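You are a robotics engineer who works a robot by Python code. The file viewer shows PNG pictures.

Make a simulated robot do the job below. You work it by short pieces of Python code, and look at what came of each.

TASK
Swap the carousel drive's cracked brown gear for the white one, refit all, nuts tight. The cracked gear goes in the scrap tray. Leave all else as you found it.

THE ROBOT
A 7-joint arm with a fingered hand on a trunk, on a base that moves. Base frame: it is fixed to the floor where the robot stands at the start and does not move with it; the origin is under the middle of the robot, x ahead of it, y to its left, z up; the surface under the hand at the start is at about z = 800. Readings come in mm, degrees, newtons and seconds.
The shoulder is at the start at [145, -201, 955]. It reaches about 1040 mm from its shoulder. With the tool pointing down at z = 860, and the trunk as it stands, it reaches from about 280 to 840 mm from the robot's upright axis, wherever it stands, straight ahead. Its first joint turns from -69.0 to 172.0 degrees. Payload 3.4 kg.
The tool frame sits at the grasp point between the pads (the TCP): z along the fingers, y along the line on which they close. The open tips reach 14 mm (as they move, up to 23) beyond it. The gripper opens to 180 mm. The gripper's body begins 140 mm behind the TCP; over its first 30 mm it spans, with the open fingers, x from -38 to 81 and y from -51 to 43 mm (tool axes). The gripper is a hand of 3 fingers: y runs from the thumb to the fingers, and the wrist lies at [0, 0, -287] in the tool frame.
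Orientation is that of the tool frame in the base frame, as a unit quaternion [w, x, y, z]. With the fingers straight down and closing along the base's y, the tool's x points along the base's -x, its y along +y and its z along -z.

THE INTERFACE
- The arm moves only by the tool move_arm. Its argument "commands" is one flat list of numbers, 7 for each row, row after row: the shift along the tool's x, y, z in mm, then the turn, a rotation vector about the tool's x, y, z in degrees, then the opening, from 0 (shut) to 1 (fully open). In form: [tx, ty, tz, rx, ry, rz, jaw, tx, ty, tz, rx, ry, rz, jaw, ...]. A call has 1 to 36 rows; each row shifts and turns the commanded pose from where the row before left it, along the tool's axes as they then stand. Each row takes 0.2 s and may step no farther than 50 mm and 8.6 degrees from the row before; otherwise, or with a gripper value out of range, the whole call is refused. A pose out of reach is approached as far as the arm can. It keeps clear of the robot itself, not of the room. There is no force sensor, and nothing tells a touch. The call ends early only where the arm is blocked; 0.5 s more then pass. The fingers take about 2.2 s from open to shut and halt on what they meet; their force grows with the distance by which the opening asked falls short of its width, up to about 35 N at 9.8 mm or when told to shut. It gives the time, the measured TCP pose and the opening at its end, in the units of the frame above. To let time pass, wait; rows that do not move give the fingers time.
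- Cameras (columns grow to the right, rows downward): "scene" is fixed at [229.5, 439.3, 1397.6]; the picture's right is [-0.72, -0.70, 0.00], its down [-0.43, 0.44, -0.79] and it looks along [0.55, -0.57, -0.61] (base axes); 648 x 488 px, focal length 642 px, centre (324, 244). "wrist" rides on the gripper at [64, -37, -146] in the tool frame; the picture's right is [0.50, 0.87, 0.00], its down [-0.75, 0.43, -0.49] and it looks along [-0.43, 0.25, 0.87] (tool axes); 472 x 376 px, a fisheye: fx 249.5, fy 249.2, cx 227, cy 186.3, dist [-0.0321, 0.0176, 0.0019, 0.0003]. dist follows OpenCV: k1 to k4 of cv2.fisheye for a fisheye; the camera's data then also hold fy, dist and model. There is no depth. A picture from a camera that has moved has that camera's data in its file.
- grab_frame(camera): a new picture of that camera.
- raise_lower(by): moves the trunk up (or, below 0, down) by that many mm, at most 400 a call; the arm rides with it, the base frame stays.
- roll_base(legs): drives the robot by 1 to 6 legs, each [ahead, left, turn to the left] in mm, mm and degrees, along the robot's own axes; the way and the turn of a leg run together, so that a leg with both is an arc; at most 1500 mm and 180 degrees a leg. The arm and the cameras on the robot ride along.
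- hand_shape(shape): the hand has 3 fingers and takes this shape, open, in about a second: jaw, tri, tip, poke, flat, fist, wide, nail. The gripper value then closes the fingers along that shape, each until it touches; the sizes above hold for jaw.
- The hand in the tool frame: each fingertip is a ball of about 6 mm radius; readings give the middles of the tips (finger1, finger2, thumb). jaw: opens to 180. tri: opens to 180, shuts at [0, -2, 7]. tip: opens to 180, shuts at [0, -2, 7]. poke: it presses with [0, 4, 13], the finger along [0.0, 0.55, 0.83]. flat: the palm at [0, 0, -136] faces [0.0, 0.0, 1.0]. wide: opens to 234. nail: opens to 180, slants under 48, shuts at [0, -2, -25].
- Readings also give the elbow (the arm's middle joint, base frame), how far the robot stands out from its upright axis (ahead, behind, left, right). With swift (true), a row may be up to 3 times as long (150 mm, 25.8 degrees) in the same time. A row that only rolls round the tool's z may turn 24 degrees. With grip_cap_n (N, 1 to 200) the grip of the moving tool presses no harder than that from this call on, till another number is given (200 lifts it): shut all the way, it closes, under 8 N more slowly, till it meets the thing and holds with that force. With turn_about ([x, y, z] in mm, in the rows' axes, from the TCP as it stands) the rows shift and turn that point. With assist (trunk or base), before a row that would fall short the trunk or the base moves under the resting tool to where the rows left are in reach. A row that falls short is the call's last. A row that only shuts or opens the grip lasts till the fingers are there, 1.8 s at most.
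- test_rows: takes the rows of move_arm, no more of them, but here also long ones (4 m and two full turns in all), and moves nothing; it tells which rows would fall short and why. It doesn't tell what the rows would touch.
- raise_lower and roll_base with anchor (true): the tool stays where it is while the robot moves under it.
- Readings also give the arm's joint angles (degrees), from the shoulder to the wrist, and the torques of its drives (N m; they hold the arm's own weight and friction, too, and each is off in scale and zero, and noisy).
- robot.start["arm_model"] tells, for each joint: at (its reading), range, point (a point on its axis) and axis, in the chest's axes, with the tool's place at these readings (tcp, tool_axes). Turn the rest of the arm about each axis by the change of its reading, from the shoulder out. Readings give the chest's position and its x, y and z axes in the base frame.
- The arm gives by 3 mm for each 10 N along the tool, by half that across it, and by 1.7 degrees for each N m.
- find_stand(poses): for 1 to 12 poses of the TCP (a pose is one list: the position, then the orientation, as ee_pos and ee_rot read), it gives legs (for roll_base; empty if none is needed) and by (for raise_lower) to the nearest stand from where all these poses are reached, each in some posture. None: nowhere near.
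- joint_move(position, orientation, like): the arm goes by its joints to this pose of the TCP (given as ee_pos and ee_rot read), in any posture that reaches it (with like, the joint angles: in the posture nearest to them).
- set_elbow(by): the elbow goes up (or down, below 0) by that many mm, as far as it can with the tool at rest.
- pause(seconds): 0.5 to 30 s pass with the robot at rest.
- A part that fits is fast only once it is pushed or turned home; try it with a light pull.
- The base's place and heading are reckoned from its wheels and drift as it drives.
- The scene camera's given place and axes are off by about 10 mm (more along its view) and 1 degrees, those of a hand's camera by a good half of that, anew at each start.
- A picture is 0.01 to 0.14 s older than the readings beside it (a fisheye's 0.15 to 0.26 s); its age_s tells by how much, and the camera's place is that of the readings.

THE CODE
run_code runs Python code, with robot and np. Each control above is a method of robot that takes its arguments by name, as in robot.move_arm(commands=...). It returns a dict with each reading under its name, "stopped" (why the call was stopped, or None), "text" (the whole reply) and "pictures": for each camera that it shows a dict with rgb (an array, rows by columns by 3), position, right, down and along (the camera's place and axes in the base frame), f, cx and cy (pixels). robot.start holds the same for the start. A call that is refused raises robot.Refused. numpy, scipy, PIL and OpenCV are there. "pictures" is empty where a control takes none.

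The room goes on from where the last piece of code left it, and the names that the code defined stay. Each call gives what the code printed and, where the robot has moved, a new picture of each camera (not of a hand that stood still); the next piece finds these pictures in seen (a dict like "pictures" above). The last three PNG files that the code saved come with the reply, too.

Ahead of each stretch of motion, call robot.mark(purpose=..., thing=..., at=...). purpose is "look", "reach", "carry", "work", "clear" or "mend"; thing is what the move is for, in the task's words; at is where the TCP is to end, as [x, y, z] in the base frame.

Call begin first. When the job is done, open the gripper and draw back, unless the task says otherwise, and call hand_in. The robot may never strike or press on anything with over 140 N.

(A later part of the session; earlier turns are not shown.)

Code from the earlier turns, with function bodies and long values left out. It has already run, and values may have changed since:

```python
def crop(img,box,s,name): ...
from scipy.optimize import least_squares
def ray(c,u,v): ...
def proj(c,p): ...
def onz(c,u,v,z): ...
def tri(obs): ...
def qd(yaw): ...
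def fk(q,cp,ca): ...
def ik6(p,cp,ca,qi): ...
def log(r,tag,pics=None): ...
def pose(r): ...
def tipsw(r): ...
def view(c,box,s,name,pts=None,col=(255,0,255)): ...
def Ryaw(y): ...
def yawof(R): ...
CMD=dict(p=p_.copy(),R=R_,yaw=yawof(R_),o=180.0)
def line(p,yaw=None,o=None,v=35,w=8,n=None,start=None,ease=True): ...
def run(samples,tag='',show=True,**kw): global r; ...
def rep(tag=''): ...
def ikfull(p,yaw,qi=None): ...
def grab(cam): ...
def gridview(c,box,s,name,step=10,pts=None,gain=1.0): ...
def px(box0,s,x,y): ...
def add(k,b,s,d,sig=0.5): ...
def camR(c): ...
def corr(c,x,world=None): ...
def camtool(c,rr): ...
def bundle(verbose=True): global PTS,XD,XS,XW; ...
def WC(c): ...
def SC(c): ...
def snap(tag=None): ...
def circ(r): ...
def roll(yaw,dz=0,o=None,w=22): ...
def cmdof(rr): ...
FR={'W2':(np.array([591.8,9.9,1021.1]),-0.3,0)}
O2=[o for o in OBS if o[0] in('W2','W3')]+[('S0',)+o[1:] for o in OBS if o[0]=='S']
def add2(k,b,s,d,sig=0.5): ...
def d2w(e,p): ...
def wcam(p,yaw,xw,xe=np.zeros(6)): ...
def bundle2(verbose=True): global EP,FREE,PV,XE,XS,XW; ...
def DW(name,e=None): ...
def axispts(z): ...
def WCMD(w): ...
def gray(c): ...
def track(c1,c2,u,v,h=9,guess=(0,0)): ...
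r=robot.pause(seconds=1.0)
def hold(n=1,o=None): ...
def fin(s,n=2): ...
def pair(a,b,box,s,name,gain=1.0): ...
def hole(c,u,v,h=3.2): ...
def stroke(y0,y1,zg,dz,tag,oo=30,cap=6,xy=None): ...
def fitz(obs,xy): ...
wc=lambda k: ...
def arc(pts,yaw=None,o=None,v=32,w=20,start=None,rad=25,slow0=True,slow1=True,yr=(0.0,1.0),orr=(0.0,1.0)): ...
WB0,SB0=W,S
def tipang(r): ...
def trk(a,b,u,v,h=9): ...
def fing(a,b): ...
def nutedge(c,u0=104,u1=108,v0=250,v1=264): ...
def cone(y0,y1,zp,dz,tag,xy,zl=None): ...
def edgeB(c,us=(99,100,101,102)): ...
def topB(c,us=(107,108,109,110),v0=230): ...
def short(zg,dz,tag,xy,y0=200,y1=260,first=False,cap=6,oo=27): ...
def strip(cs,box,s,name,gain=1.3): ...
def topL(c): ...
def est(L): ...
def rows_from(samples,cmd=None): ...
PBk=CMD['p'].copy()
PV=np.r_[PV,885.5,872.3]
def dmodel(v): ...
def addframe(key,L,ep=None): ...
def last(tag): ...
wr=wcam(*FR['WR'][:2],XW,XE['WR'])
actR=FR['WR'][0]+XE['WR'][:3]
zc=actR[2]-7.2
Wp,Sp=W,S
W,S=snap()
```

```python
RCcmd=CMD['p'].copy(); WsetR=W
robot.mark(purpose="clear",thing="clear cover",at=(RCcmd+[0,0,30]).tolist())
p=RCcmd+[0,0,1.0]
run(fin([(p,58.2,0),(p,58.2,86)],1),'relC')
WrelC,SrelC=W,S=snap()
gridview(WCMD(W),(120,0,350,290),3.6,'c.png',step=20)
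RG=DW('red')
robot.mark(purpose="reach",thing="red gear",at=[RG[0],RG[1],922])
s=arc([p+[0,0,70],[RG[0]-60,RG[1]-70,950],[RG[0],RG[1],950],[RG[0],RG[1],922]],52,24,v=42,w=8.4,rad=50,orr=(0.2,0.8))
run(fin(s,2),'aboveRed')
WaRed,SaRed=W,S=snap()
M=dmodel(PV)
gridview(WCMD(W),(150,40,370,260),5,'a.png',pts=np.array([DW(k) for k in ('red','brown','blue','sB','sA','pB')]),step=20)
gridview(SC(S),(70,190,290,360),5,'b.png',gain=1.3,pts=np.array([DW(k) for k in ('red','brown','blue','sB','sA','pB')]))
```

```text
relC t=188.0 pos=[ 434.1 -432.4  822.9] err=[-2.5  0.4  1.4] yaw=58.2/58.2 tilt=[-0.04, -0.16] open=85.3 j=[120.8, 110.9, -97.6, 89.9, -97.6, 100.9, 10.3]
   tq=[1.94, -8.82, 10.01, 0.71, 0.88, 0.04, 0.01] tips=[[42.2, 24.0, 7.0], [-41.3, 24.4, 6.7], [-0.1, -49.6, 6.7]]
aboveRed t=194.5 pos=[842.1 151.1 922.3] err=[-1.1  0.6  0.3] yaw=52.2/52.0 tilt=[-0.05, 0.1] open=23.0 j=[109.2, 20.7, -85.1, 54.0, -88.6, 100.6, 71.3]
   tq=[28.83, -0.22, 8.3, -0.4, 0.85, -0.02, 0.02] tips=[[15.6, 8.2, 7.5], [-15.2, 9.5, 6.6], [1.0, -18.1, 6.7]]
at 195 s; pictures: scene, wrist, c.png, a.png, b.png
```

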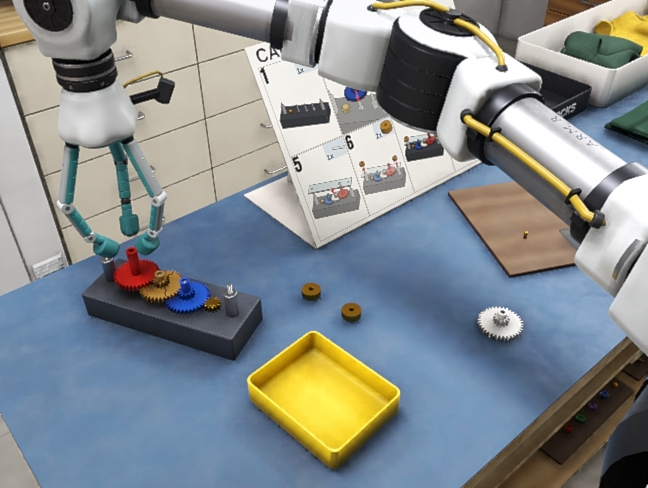

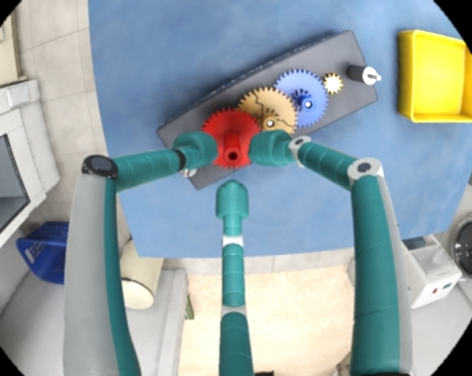

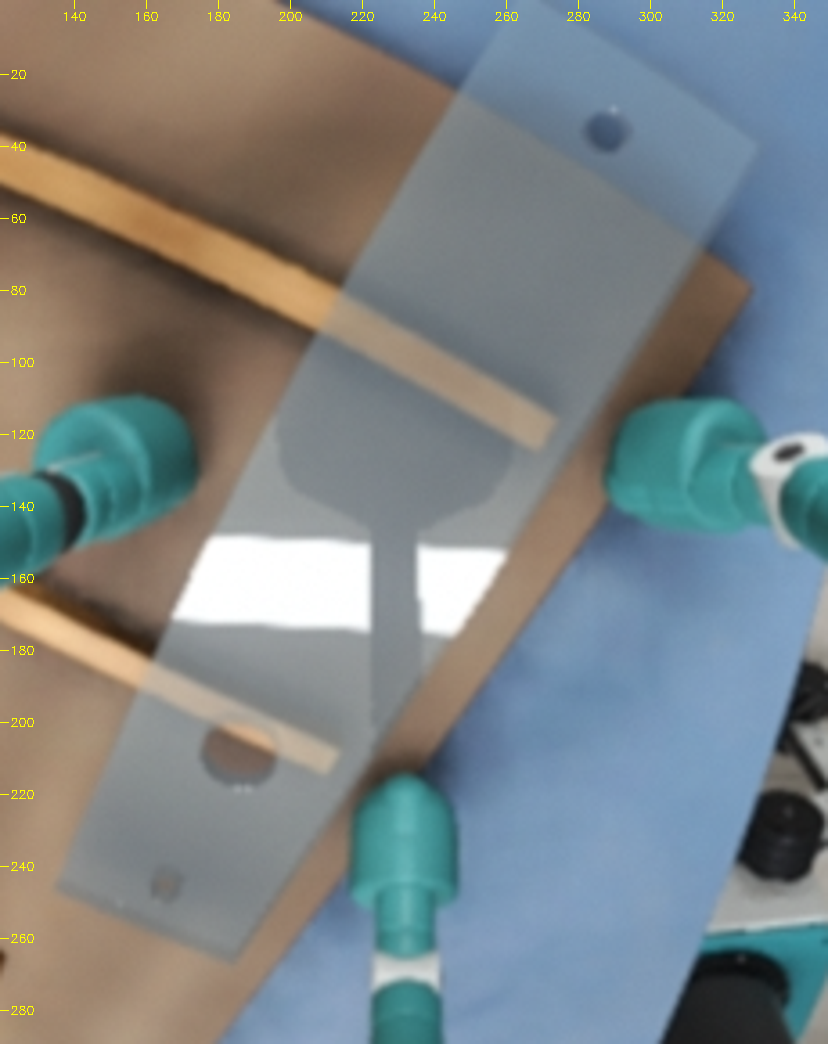

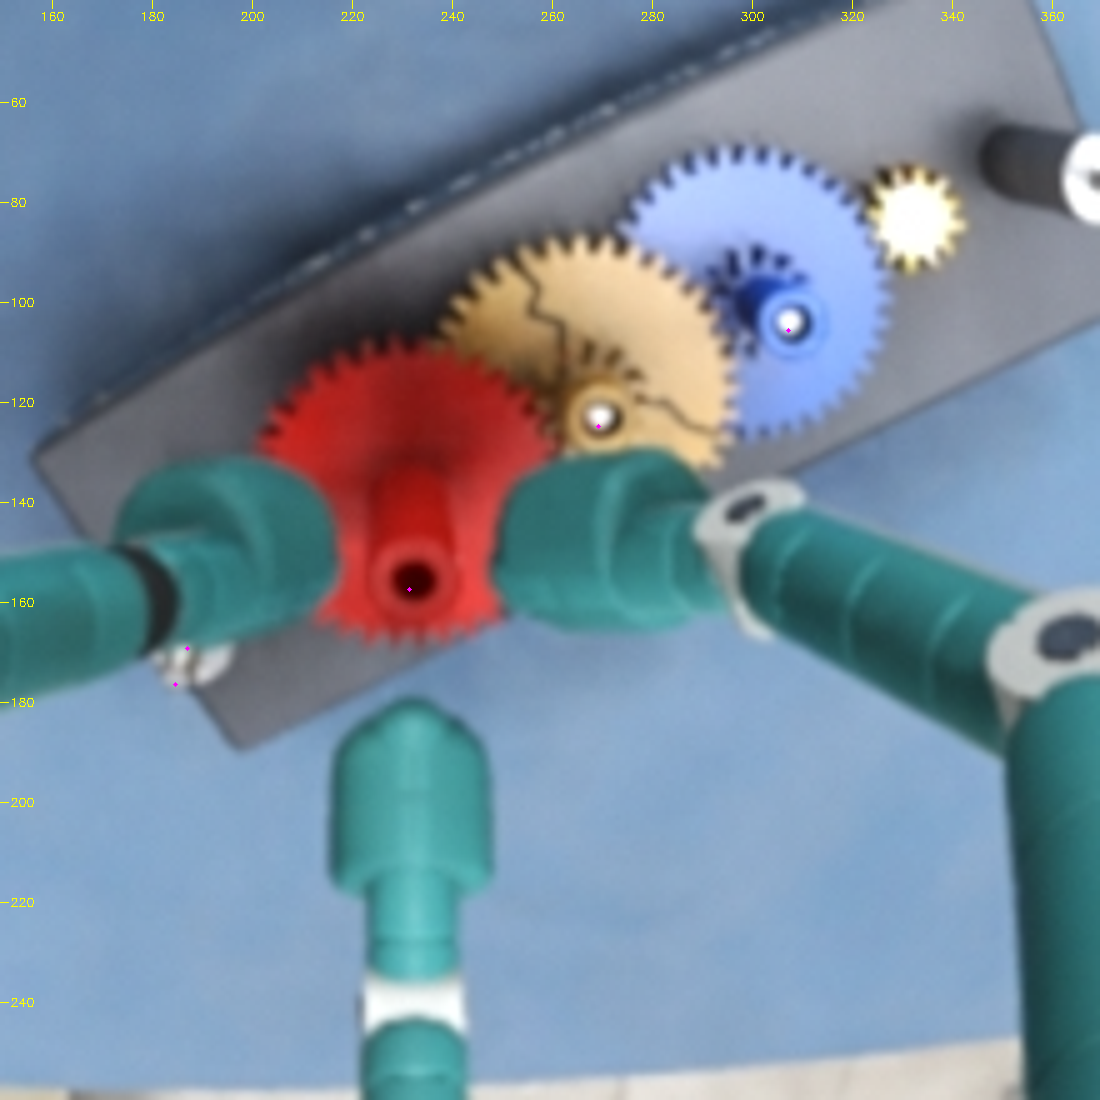

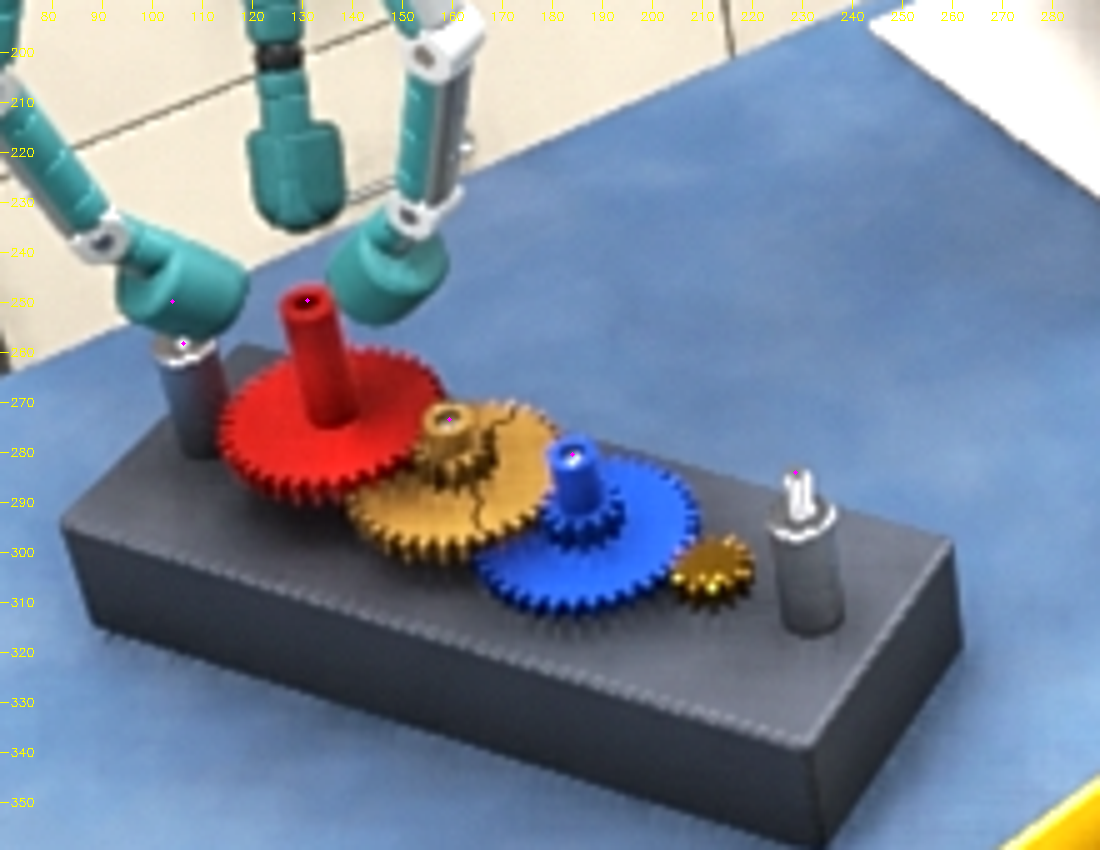

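```python
def locate(feats,p0=None,yaw=None,ep=None,rs=0.13,ps=1.5,quiet=False):
    """feats: {model name or drive-frame point: (u,v,sigma)} -> TCP position in the model frame"""
    p0=CMD['p'] if p0 is None else p0; yaw=CMD['yaw'] if yaw is None else yaw
    pts=[(DW(k,ep) if isinstance(k,str) else DW(np.array(k),ep),v) for k,v in feats.items()]
    def f(x):
        c=wcam(p0,yaw,XW,x); return np.r_[np.concatenate([(proj(c,p)-v[:2])/v[2] for p,v in pts]),x/[ps,ps,ps,rs,rs,0.25]]
    s=least_squares(f,np.zeros(6),loss='soft_l1')
    if not quiet: print('locate off',s.x.round(2).tolist(),'res',np.round(s.fun[:-6]*np.repeat([v[2] for _,v in pts],2),1).tolist())
    return s.x
def F(b,s,d,sig=0.35): return {k:(*px(b,s,*v),sig) for k,v in d.items()}
x=locate({**F((150,40),5,dict(red=(413,580),brown=(599,416),blue=(790,322))),**F((150,40),5,dict(bfm=(31,458),bfp=(240,753)),0.8)})
def ring(xd,z,R,n=72,yd=0): 
    a=np.linspace(0,2*np.pi,n,endpoint=False); return DW(np.c_[xd+R*np.cos(a),yd+R*np.sin(a),np.full(n,z)])
wc_=wcam(CMD['p'],CMD['yaw'],XW,x); wc_['rgb']=W['rgb']
RINGS=np.vstack([ring(136,859,28.5),ring(100,851,28.5),ring(64,843,28.5),ring(28,843,10.5,24)])
gridview(wc_,(190,55,360,180),6.5,'a.png',pts=RINGS,step=20)
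gridview(SC(S),(105,240,230,320),9,'b.png',gain=1.3,pts=RINGS)
Sref=S
```

```text
locate off [0.58, 1.26, 0.35, 0.02, 0.01, -0.02] res [-0.2, -0.1, 0.2, 0.2, -0.0, -0.0, -0.1, 0.0, 0.3, 0.2]
at 195 s; pictures: a.png, b.png
```

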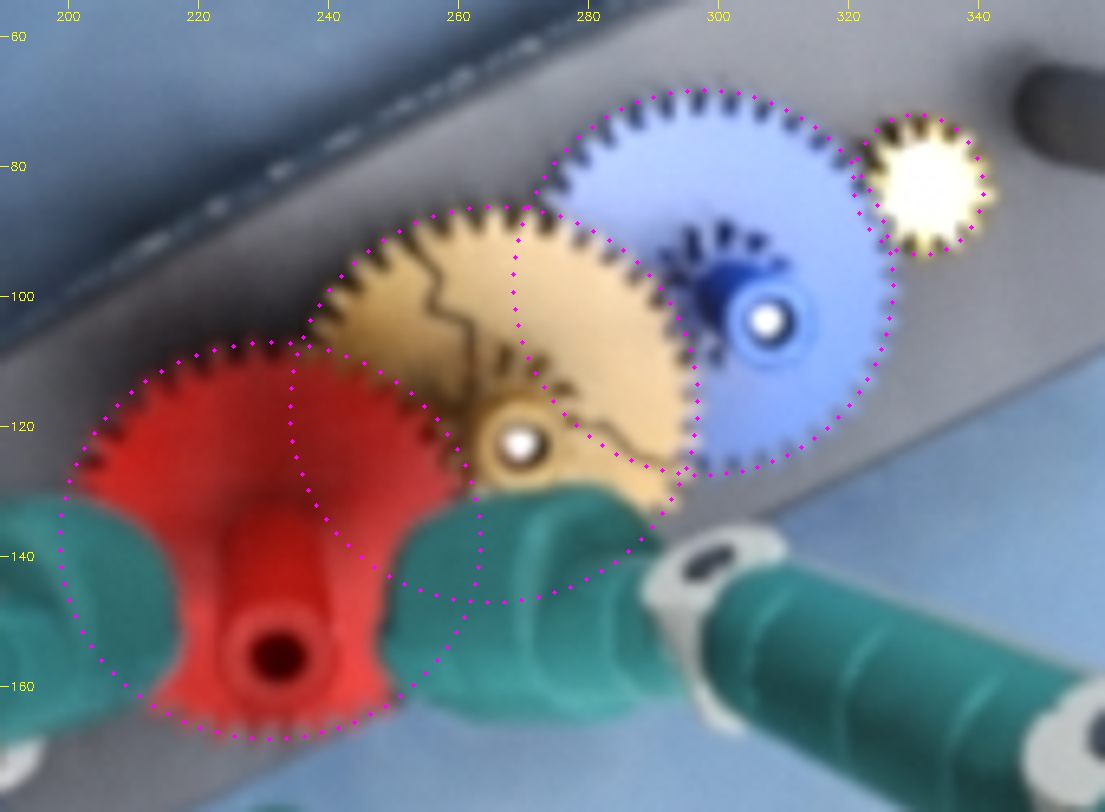

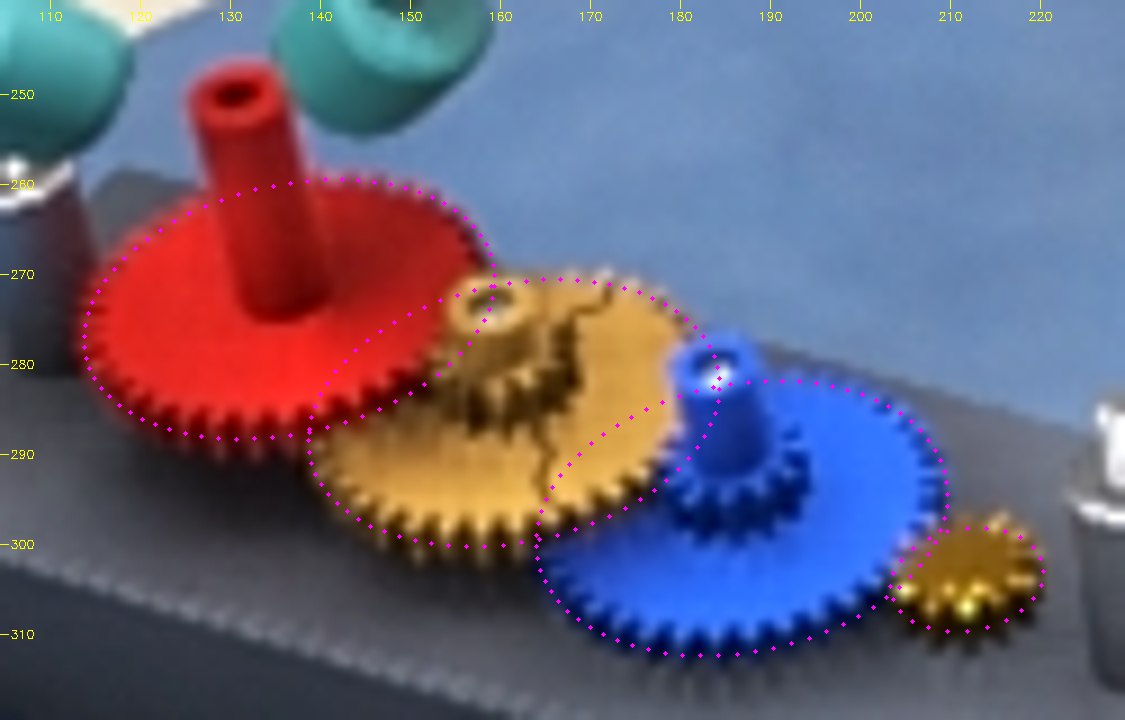

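```python
GR=np.array([RG[0]-0.5,RG[1]-1.1,891.5])
robot.mark(purpose="reach",thing="red gear",at=GR.tolist())
s=line(GR,52,20,n=5); run(s+[s[-1],(GR,52,0),(GR,52,0)],'gripRed',grip_cap_n=6); print(circ(r)); GRcmd=CMD['p'].copy()
WgR,SgR=W,S=snap()
gridview(WCMD(W),(170,60,400,260),5,'a.png',pts=np.array([DW(k) for k in ('red','brown','blue','sB','sA','pB')]),step=20)
gridview(SC(S),(80,200,230,330),7,'b.png',gain=1.3,pts=np.array([DW(k) for k in ('red','brown','blue','sB','sA','pB')]))
```

```text
gripRed t=197.0 pos=[842.  150.9 889.8] err=[-0.7  1.6 -1.7] yaw=52.2/52.0 tilt=[-0.05, 0.1] open=9.0 j=[106.7, 21.7, -85.6, 56.1, -89.4, 98.2, 72.2]
   tq=[29.14, -0.24, 8.57, -0.12, 1.02, 0.08, -0.01] tips=[[9.2, 6.0, 7.1], [-10.8, 5.9, 8.0], [-0.4, -11.1, 6.7]]
(array([-0.8,  0.4, 11.5]), array([0.2, 0.8, 0. ]))
at 197 s; pictures: scene, wrist, a.png, b.png
```

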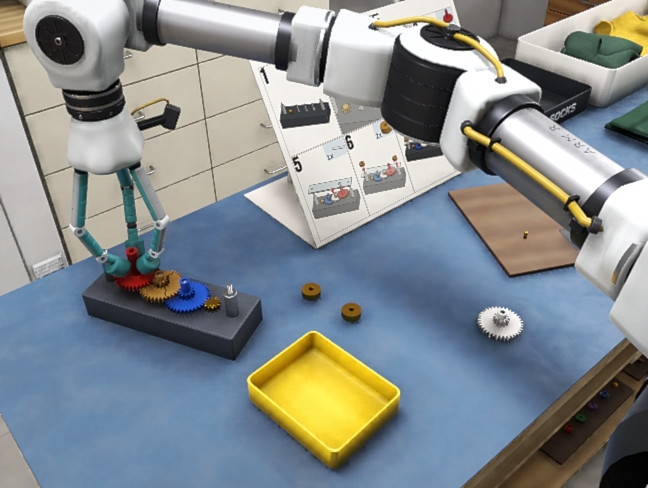

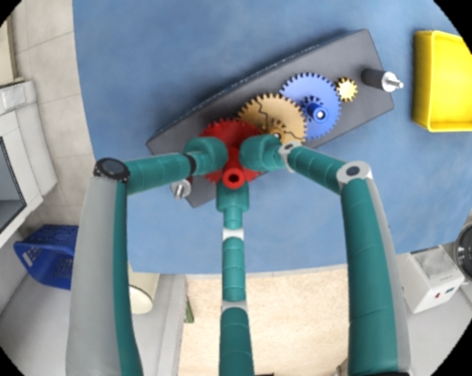

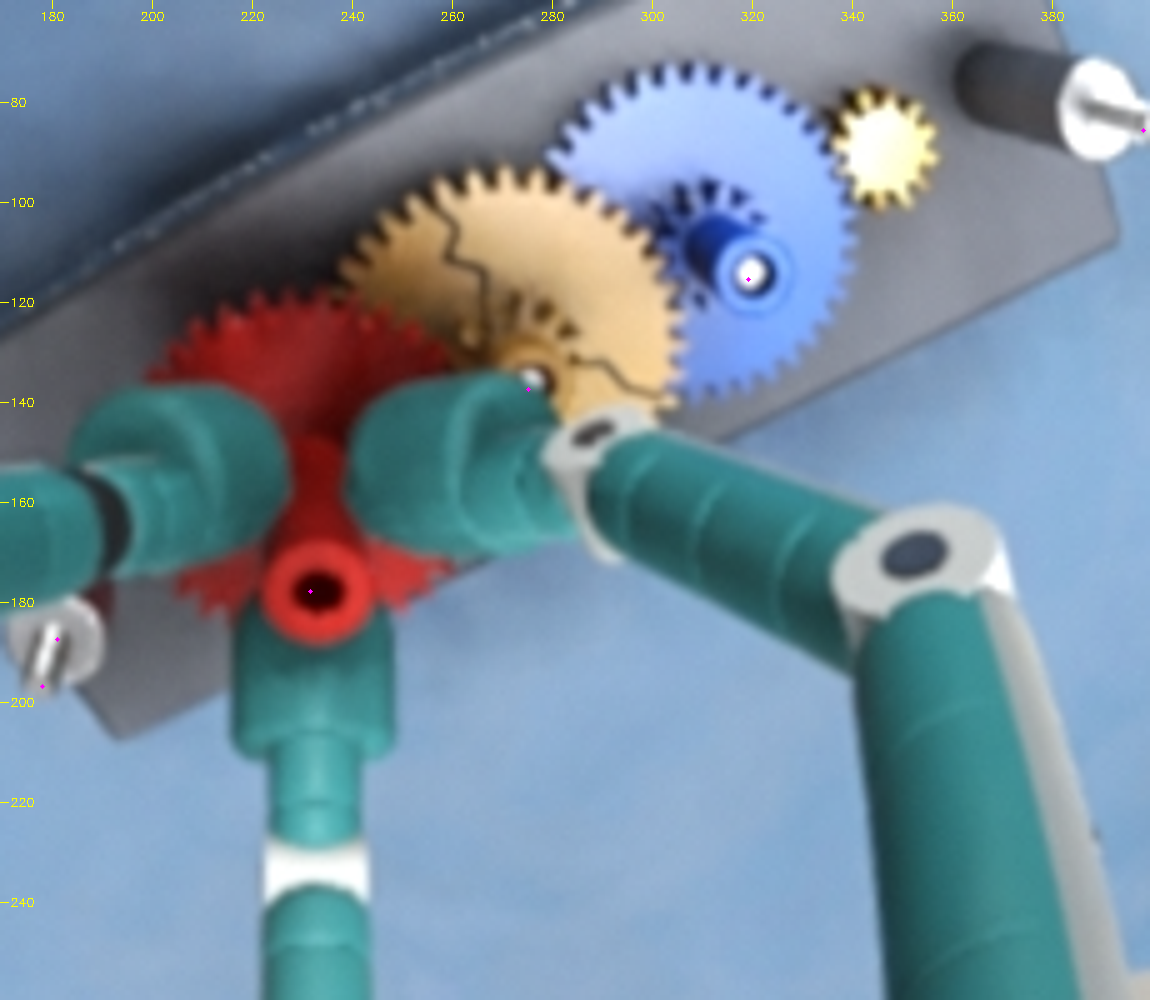

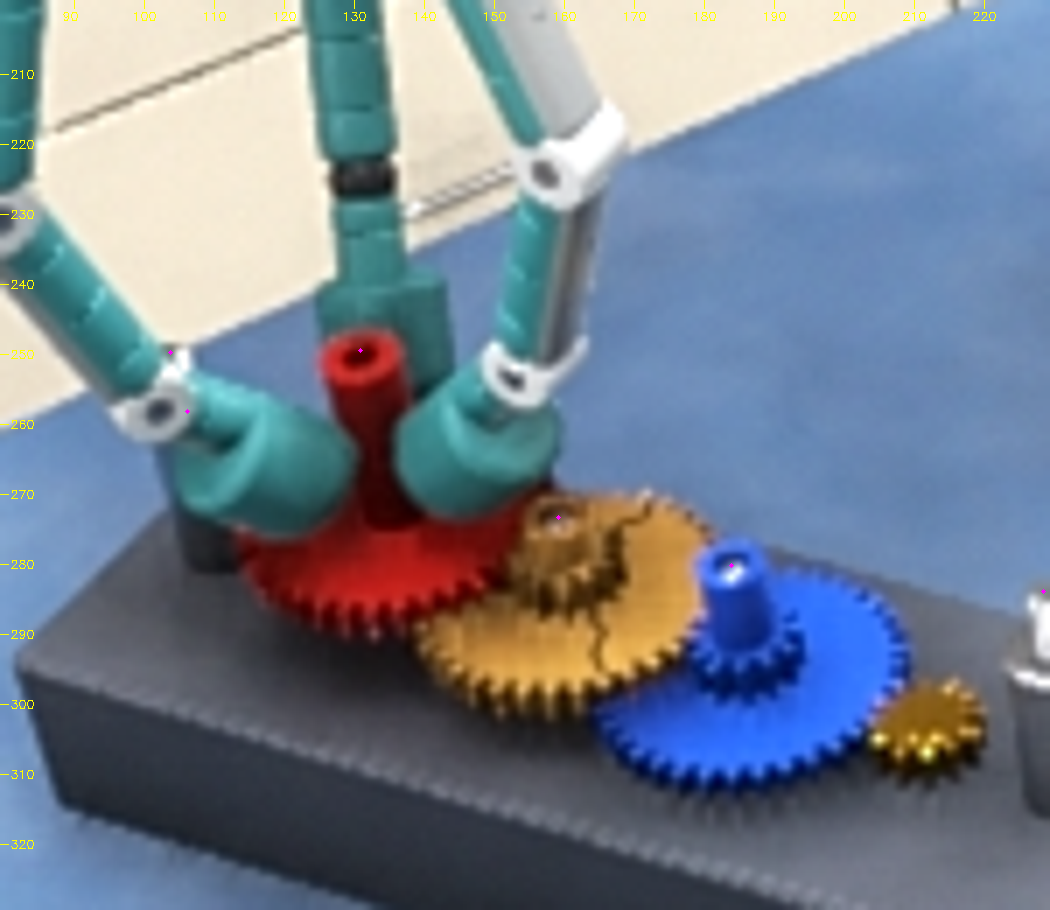

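```python
robot.mark(purpose="carry",thing="red gear",at=(GRcmd+[0,0,36]).tolist())
run(fin(line(GRcmd+[0,0,36],n=8,ease=False),1),'liftRed'); print(circ(r))
WlR,SlR=W,S=snap()
pair(WgR,W,(170,60,340,230),4,'a.png')
gridview(SC(S),(80,200,230,330),7,'b.png',gain=1.3,pts=np.array([DW(k) for k in ('red','brown','blue','sB','sA','pB')]+[DW([136,0,870.3])]))
print('drive',trk(SB0,S,233,345),trk(Sref,S,184,281,6),trk(Sref,S,165,295,7))
```

```text
liftRed t=199.2 pos=[842.3 149.4 926.1] err=[-0.4  0.1 -1.4] yaw=52.2/52.0 tilt=[-0.05, 0.1] open=9.4 j=[109.4, 20.7, -84.9, 53.9, -88.6, 101.0, 71.3]
   tq=[29.92, -0.49, 8.39, -0.62, 0.89, 0.05, -0.01] tips=[[9.2, 6.0, 7.1], [-10.8, 5.9, 8.0], [-0.4, -11.1, 6.7]]
(array([-0.8,  0.4, 11.5]), array([0.2, 0.8, 0. ]))
drive [0.01, -0.02] [0.02, -0.01] [0.01, -0.02]
at 199 s; pictures: scene, wrist, a.png, b.png
```

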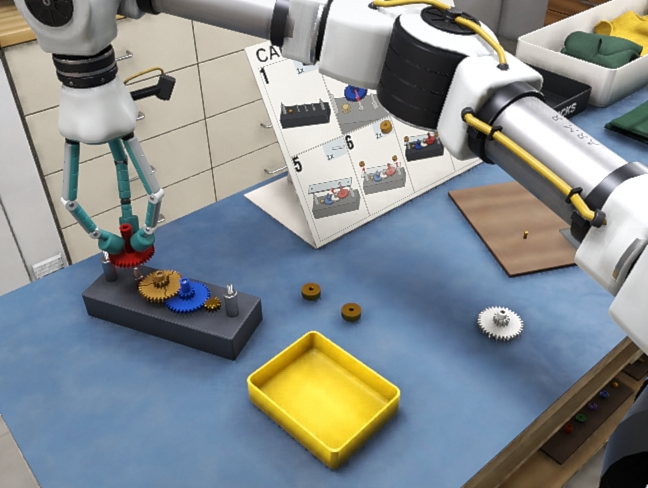

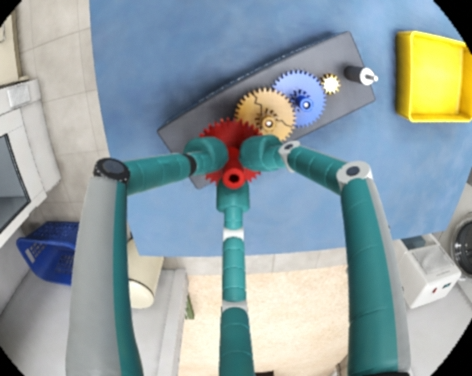

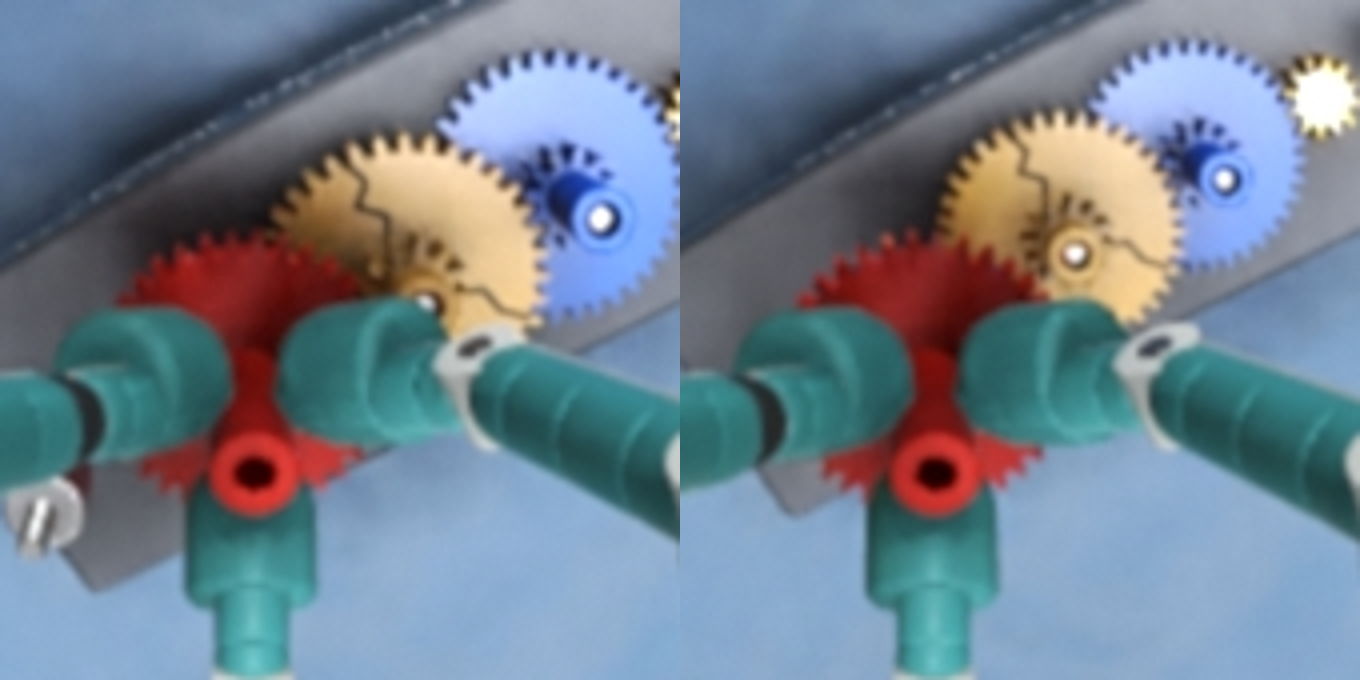

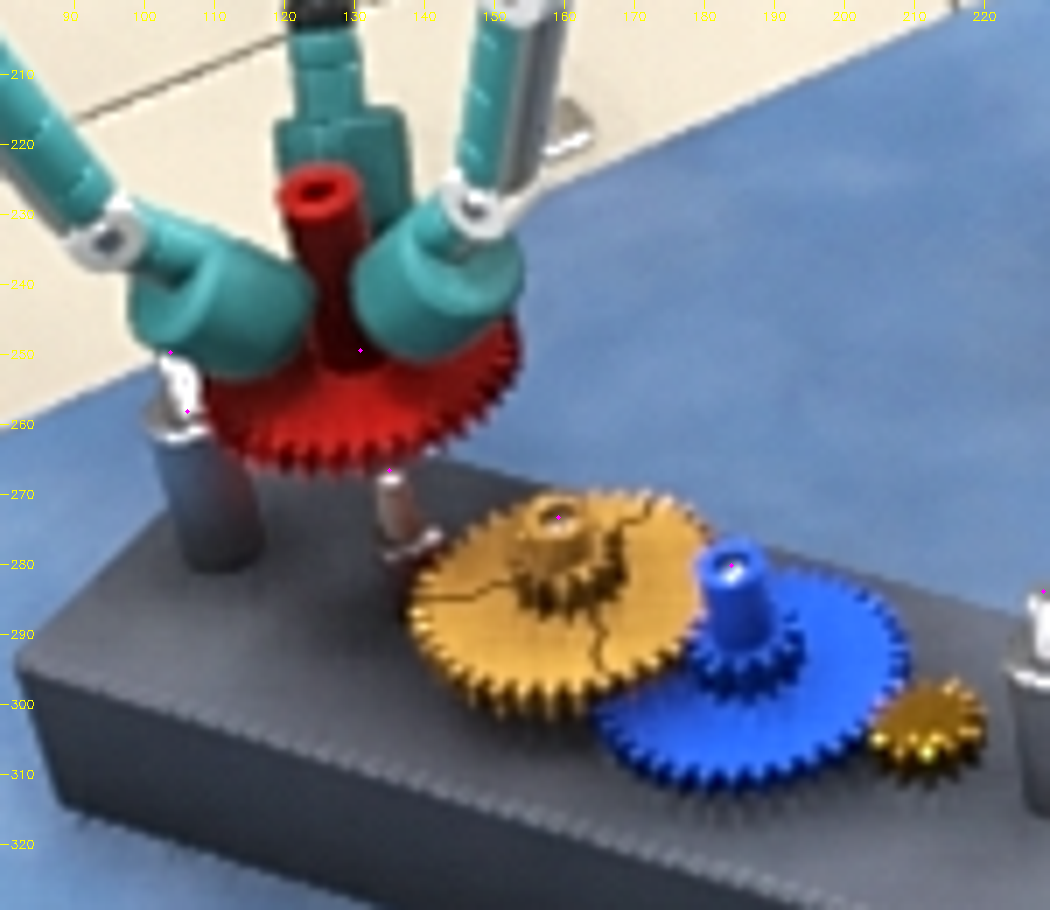

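```python
PR=np.array([560,-50,833.0])
robot.mark(purpose="carry",thing="red gear",at=PR.tolist())
p0=CMD['p'].copy()
s=arc([p0+[-25,-35,14],[PR[0]+25,PR[1]+12,915],PR+[0,0,25],PR+[0,0,3]],52,v=36,w=8.4,rad=40)
run(fin(s,2),'parkRed'); print(circ(r))
W,S=snap()
u,v=proj(SC(S),PR).astype(int)
a=np.linspace(0,2*np.pi,48,endpoint=False)
gridview(SC(S),(u-60,v-45,u+60,v+55),8,'b.png',pts=np.c_[PR[0]+28.5*np.cos(a),PR[1]+28.5*np.sin(a),np.full(48,802.)],gain=1.3)
gridview(WCMD(W),(160,90,310,240),6,'a.png')
print(onz(SC(S),351,309.1,810.6),PBk)
```

```text
parkRed t=203.3 pos=[559.3 -48.8 837.4] err=[-0.8  1.2  1.4] yaw=52.1/52.0 tilt=[-0.26, -0.25] open=10.2 j=[101.2, 73.7, -84.8, 119.5, -87.4, 95.2, 83.5]
   tq=[13.96, 0.73, 9.11, -0.49, 0.84, -0.01, -0.01] tips=[[8.7, 4.3, 7.8], [-9.8, 5.5, 7.7], [-0.4, -11.1, 6.7]]
(array([-0.9, -0.4, 10.7]), array([0.9, 0.4, 0. ]))
[633.7 -28.2 810.6] [632.6 -27.2 813.5]
at 203 s; pictures: scene, wrist, b.png, a.png
```

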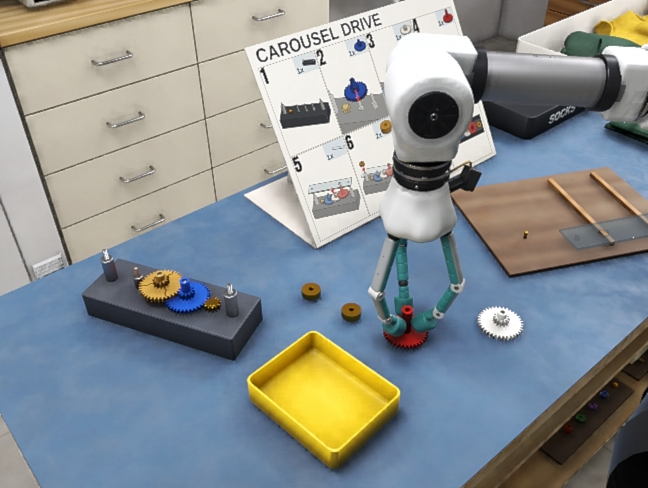

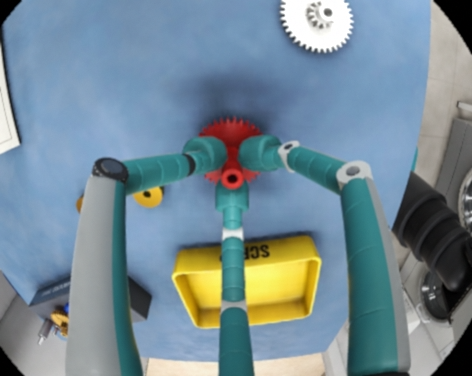

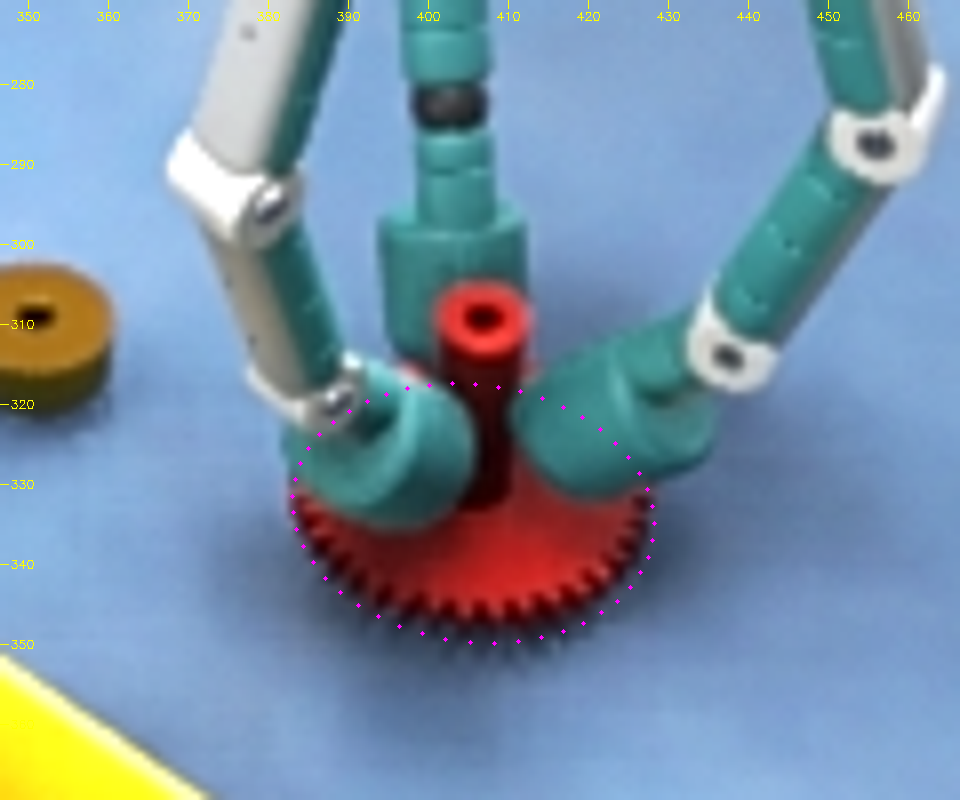

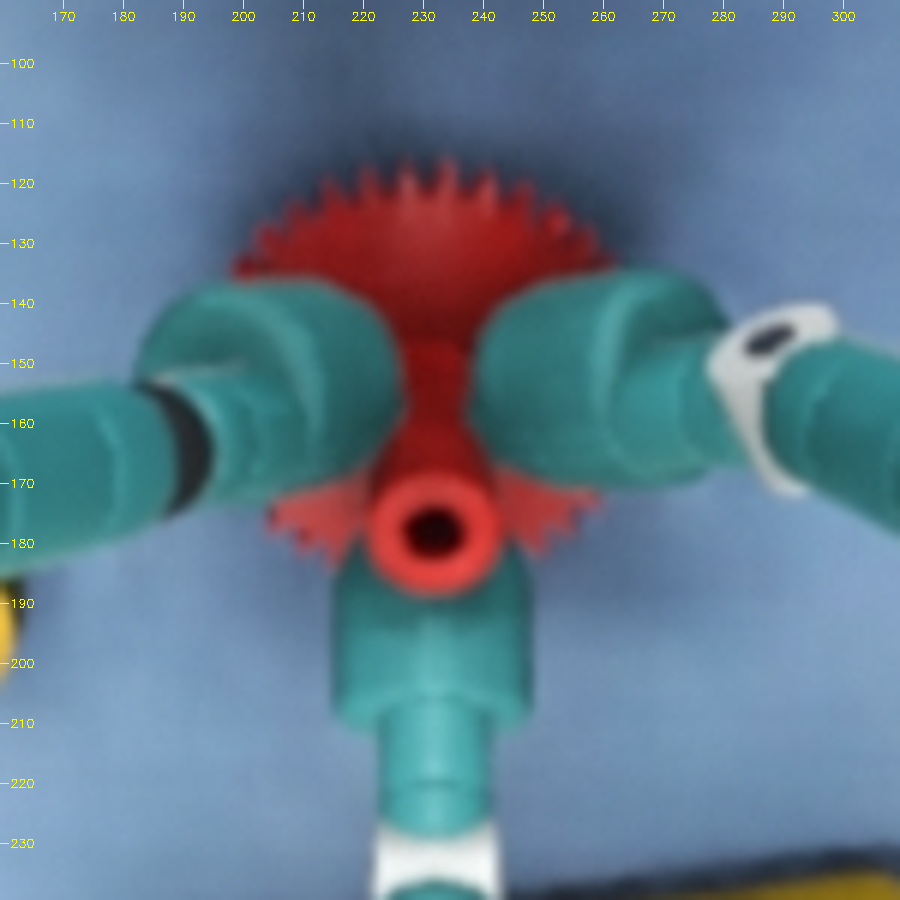

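```python
WparkR=W; Sp=S
gridview(WCMD(W),(270,0,365,65),10,'c.png')
robot.mark(purpose="carry",thing="red gear",at=[560,-50,830.7])
run(fin(line([560,-50,830.7],n=2),2),'setRed'); W,S=snap(); print(hole(Sp,406.7,309),hole(S,406.7,311.5),'hub in hand',trk(WparkR,W,232,178,9),'rim',trk(WparkR,W,232,122,9))
```

```text
setRed t=204.6 pos=[559.  -50.7 830.2] err=[-1.1 -0.7 -0.5] yaw=52.1/52.0 tilt=[-0.26, -0.25] open=11.3 j=[100.7, 74.0, -85.0, 119.7, -87.9, 94.6, 83.4]
   tq=[13.33, 0.26, 8.62, -0.47, 0.75, 0.08, 0.02] tips=[[8.6, 4.8, 6.5], [-9.6, 4.9, 7.4], [-0.4, -11.1, 6.7]]
[406.9 309.2] [407.7 311.7] hub in hand [-0.6, -0.66] rim [0.02, 2.19]
at 205 s; pictures: scene, wrist, c.png
```

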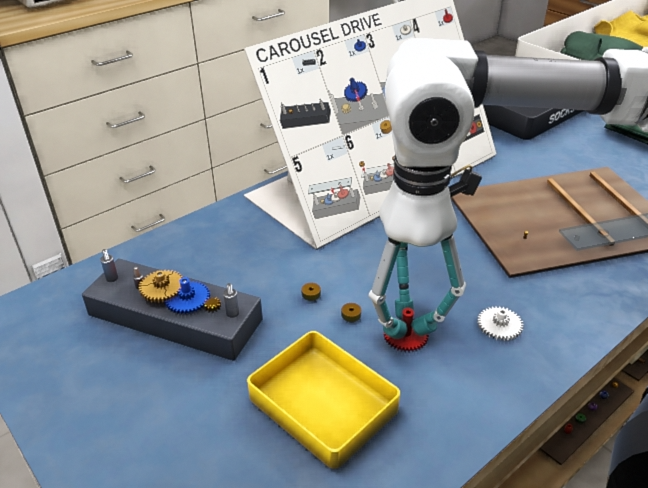

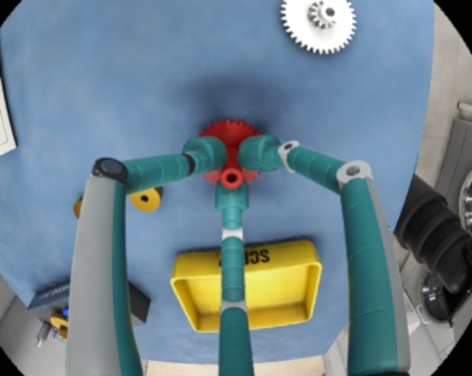

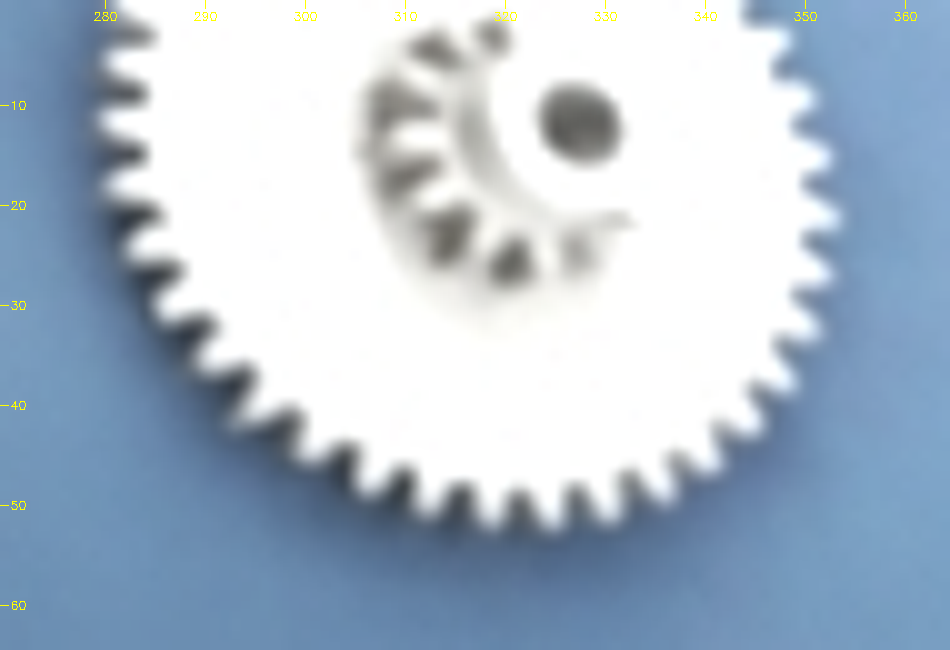

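```python
PRcmd=CMD['p'].copy()
robot.mark(purpose="clear",thing="red gear",at=(PRcmd+[0,0,40]).tolist())
p=PRcmd+[0,0,0.8]
run(fin([(p,52,0),(p,52,22)],1),'relRed',show=False)
WrelR,SrelR=W,S=snap(); print(hole(S,407,311.5))
gridview(WCMD(W),(160,90,310,240),6,'c.png')
BG=DW('brown')
robot.mark(purpose="reach",thing="cracked brown gear",at=[BG[0],BG[1],897])
s=arc([p+[0,0,85],[BG[0]-20,BG[1]-25,925],[BG[0],BG[1],915],[BG[0],BG[1],897]],-33,16,v=36,w=8.4,rad=35,orr=(0.3,0.8),yr=(0.2,0.95))
run(fin(s,2),'aboveBr')
WaB,SaB=W,S=snap()
gridview(WCMD(W),(160,20,360,240),5,'a.png',pts=np.array([DW(k) for k in ('brown','blue','sB','sA','pA')]),step=20)
gridview(SC(S),(100,220,250,330),7,'b.png',gain=1.3,pts=np.array([DW(k) for k in ('brown','blue','sB','sA','pB')]))
```

```text
[407.8 311.7]
aboveBr t=210.1 pos=[809.1 137.4 897.1] err=[-0.7  0.5  0.1] yaw=-33.0/-33.0 tilt=[-0.3, 0.21] open=14.9 j=[107.6, 26.8, -86.8, 65.4, -87.2, 98.2, 161.7]
   tq=[27.64, -0.75, 9.27, -0.85, 0.98, 0.04, 0.04] tips=[[13.9, 6.9, 8.1], [-11.7, 7.9, 6.9], [-0.8, -13.5, 7.1]]
at 210 s; pictures: scene, wrist, c.png, a.png, b.png
```

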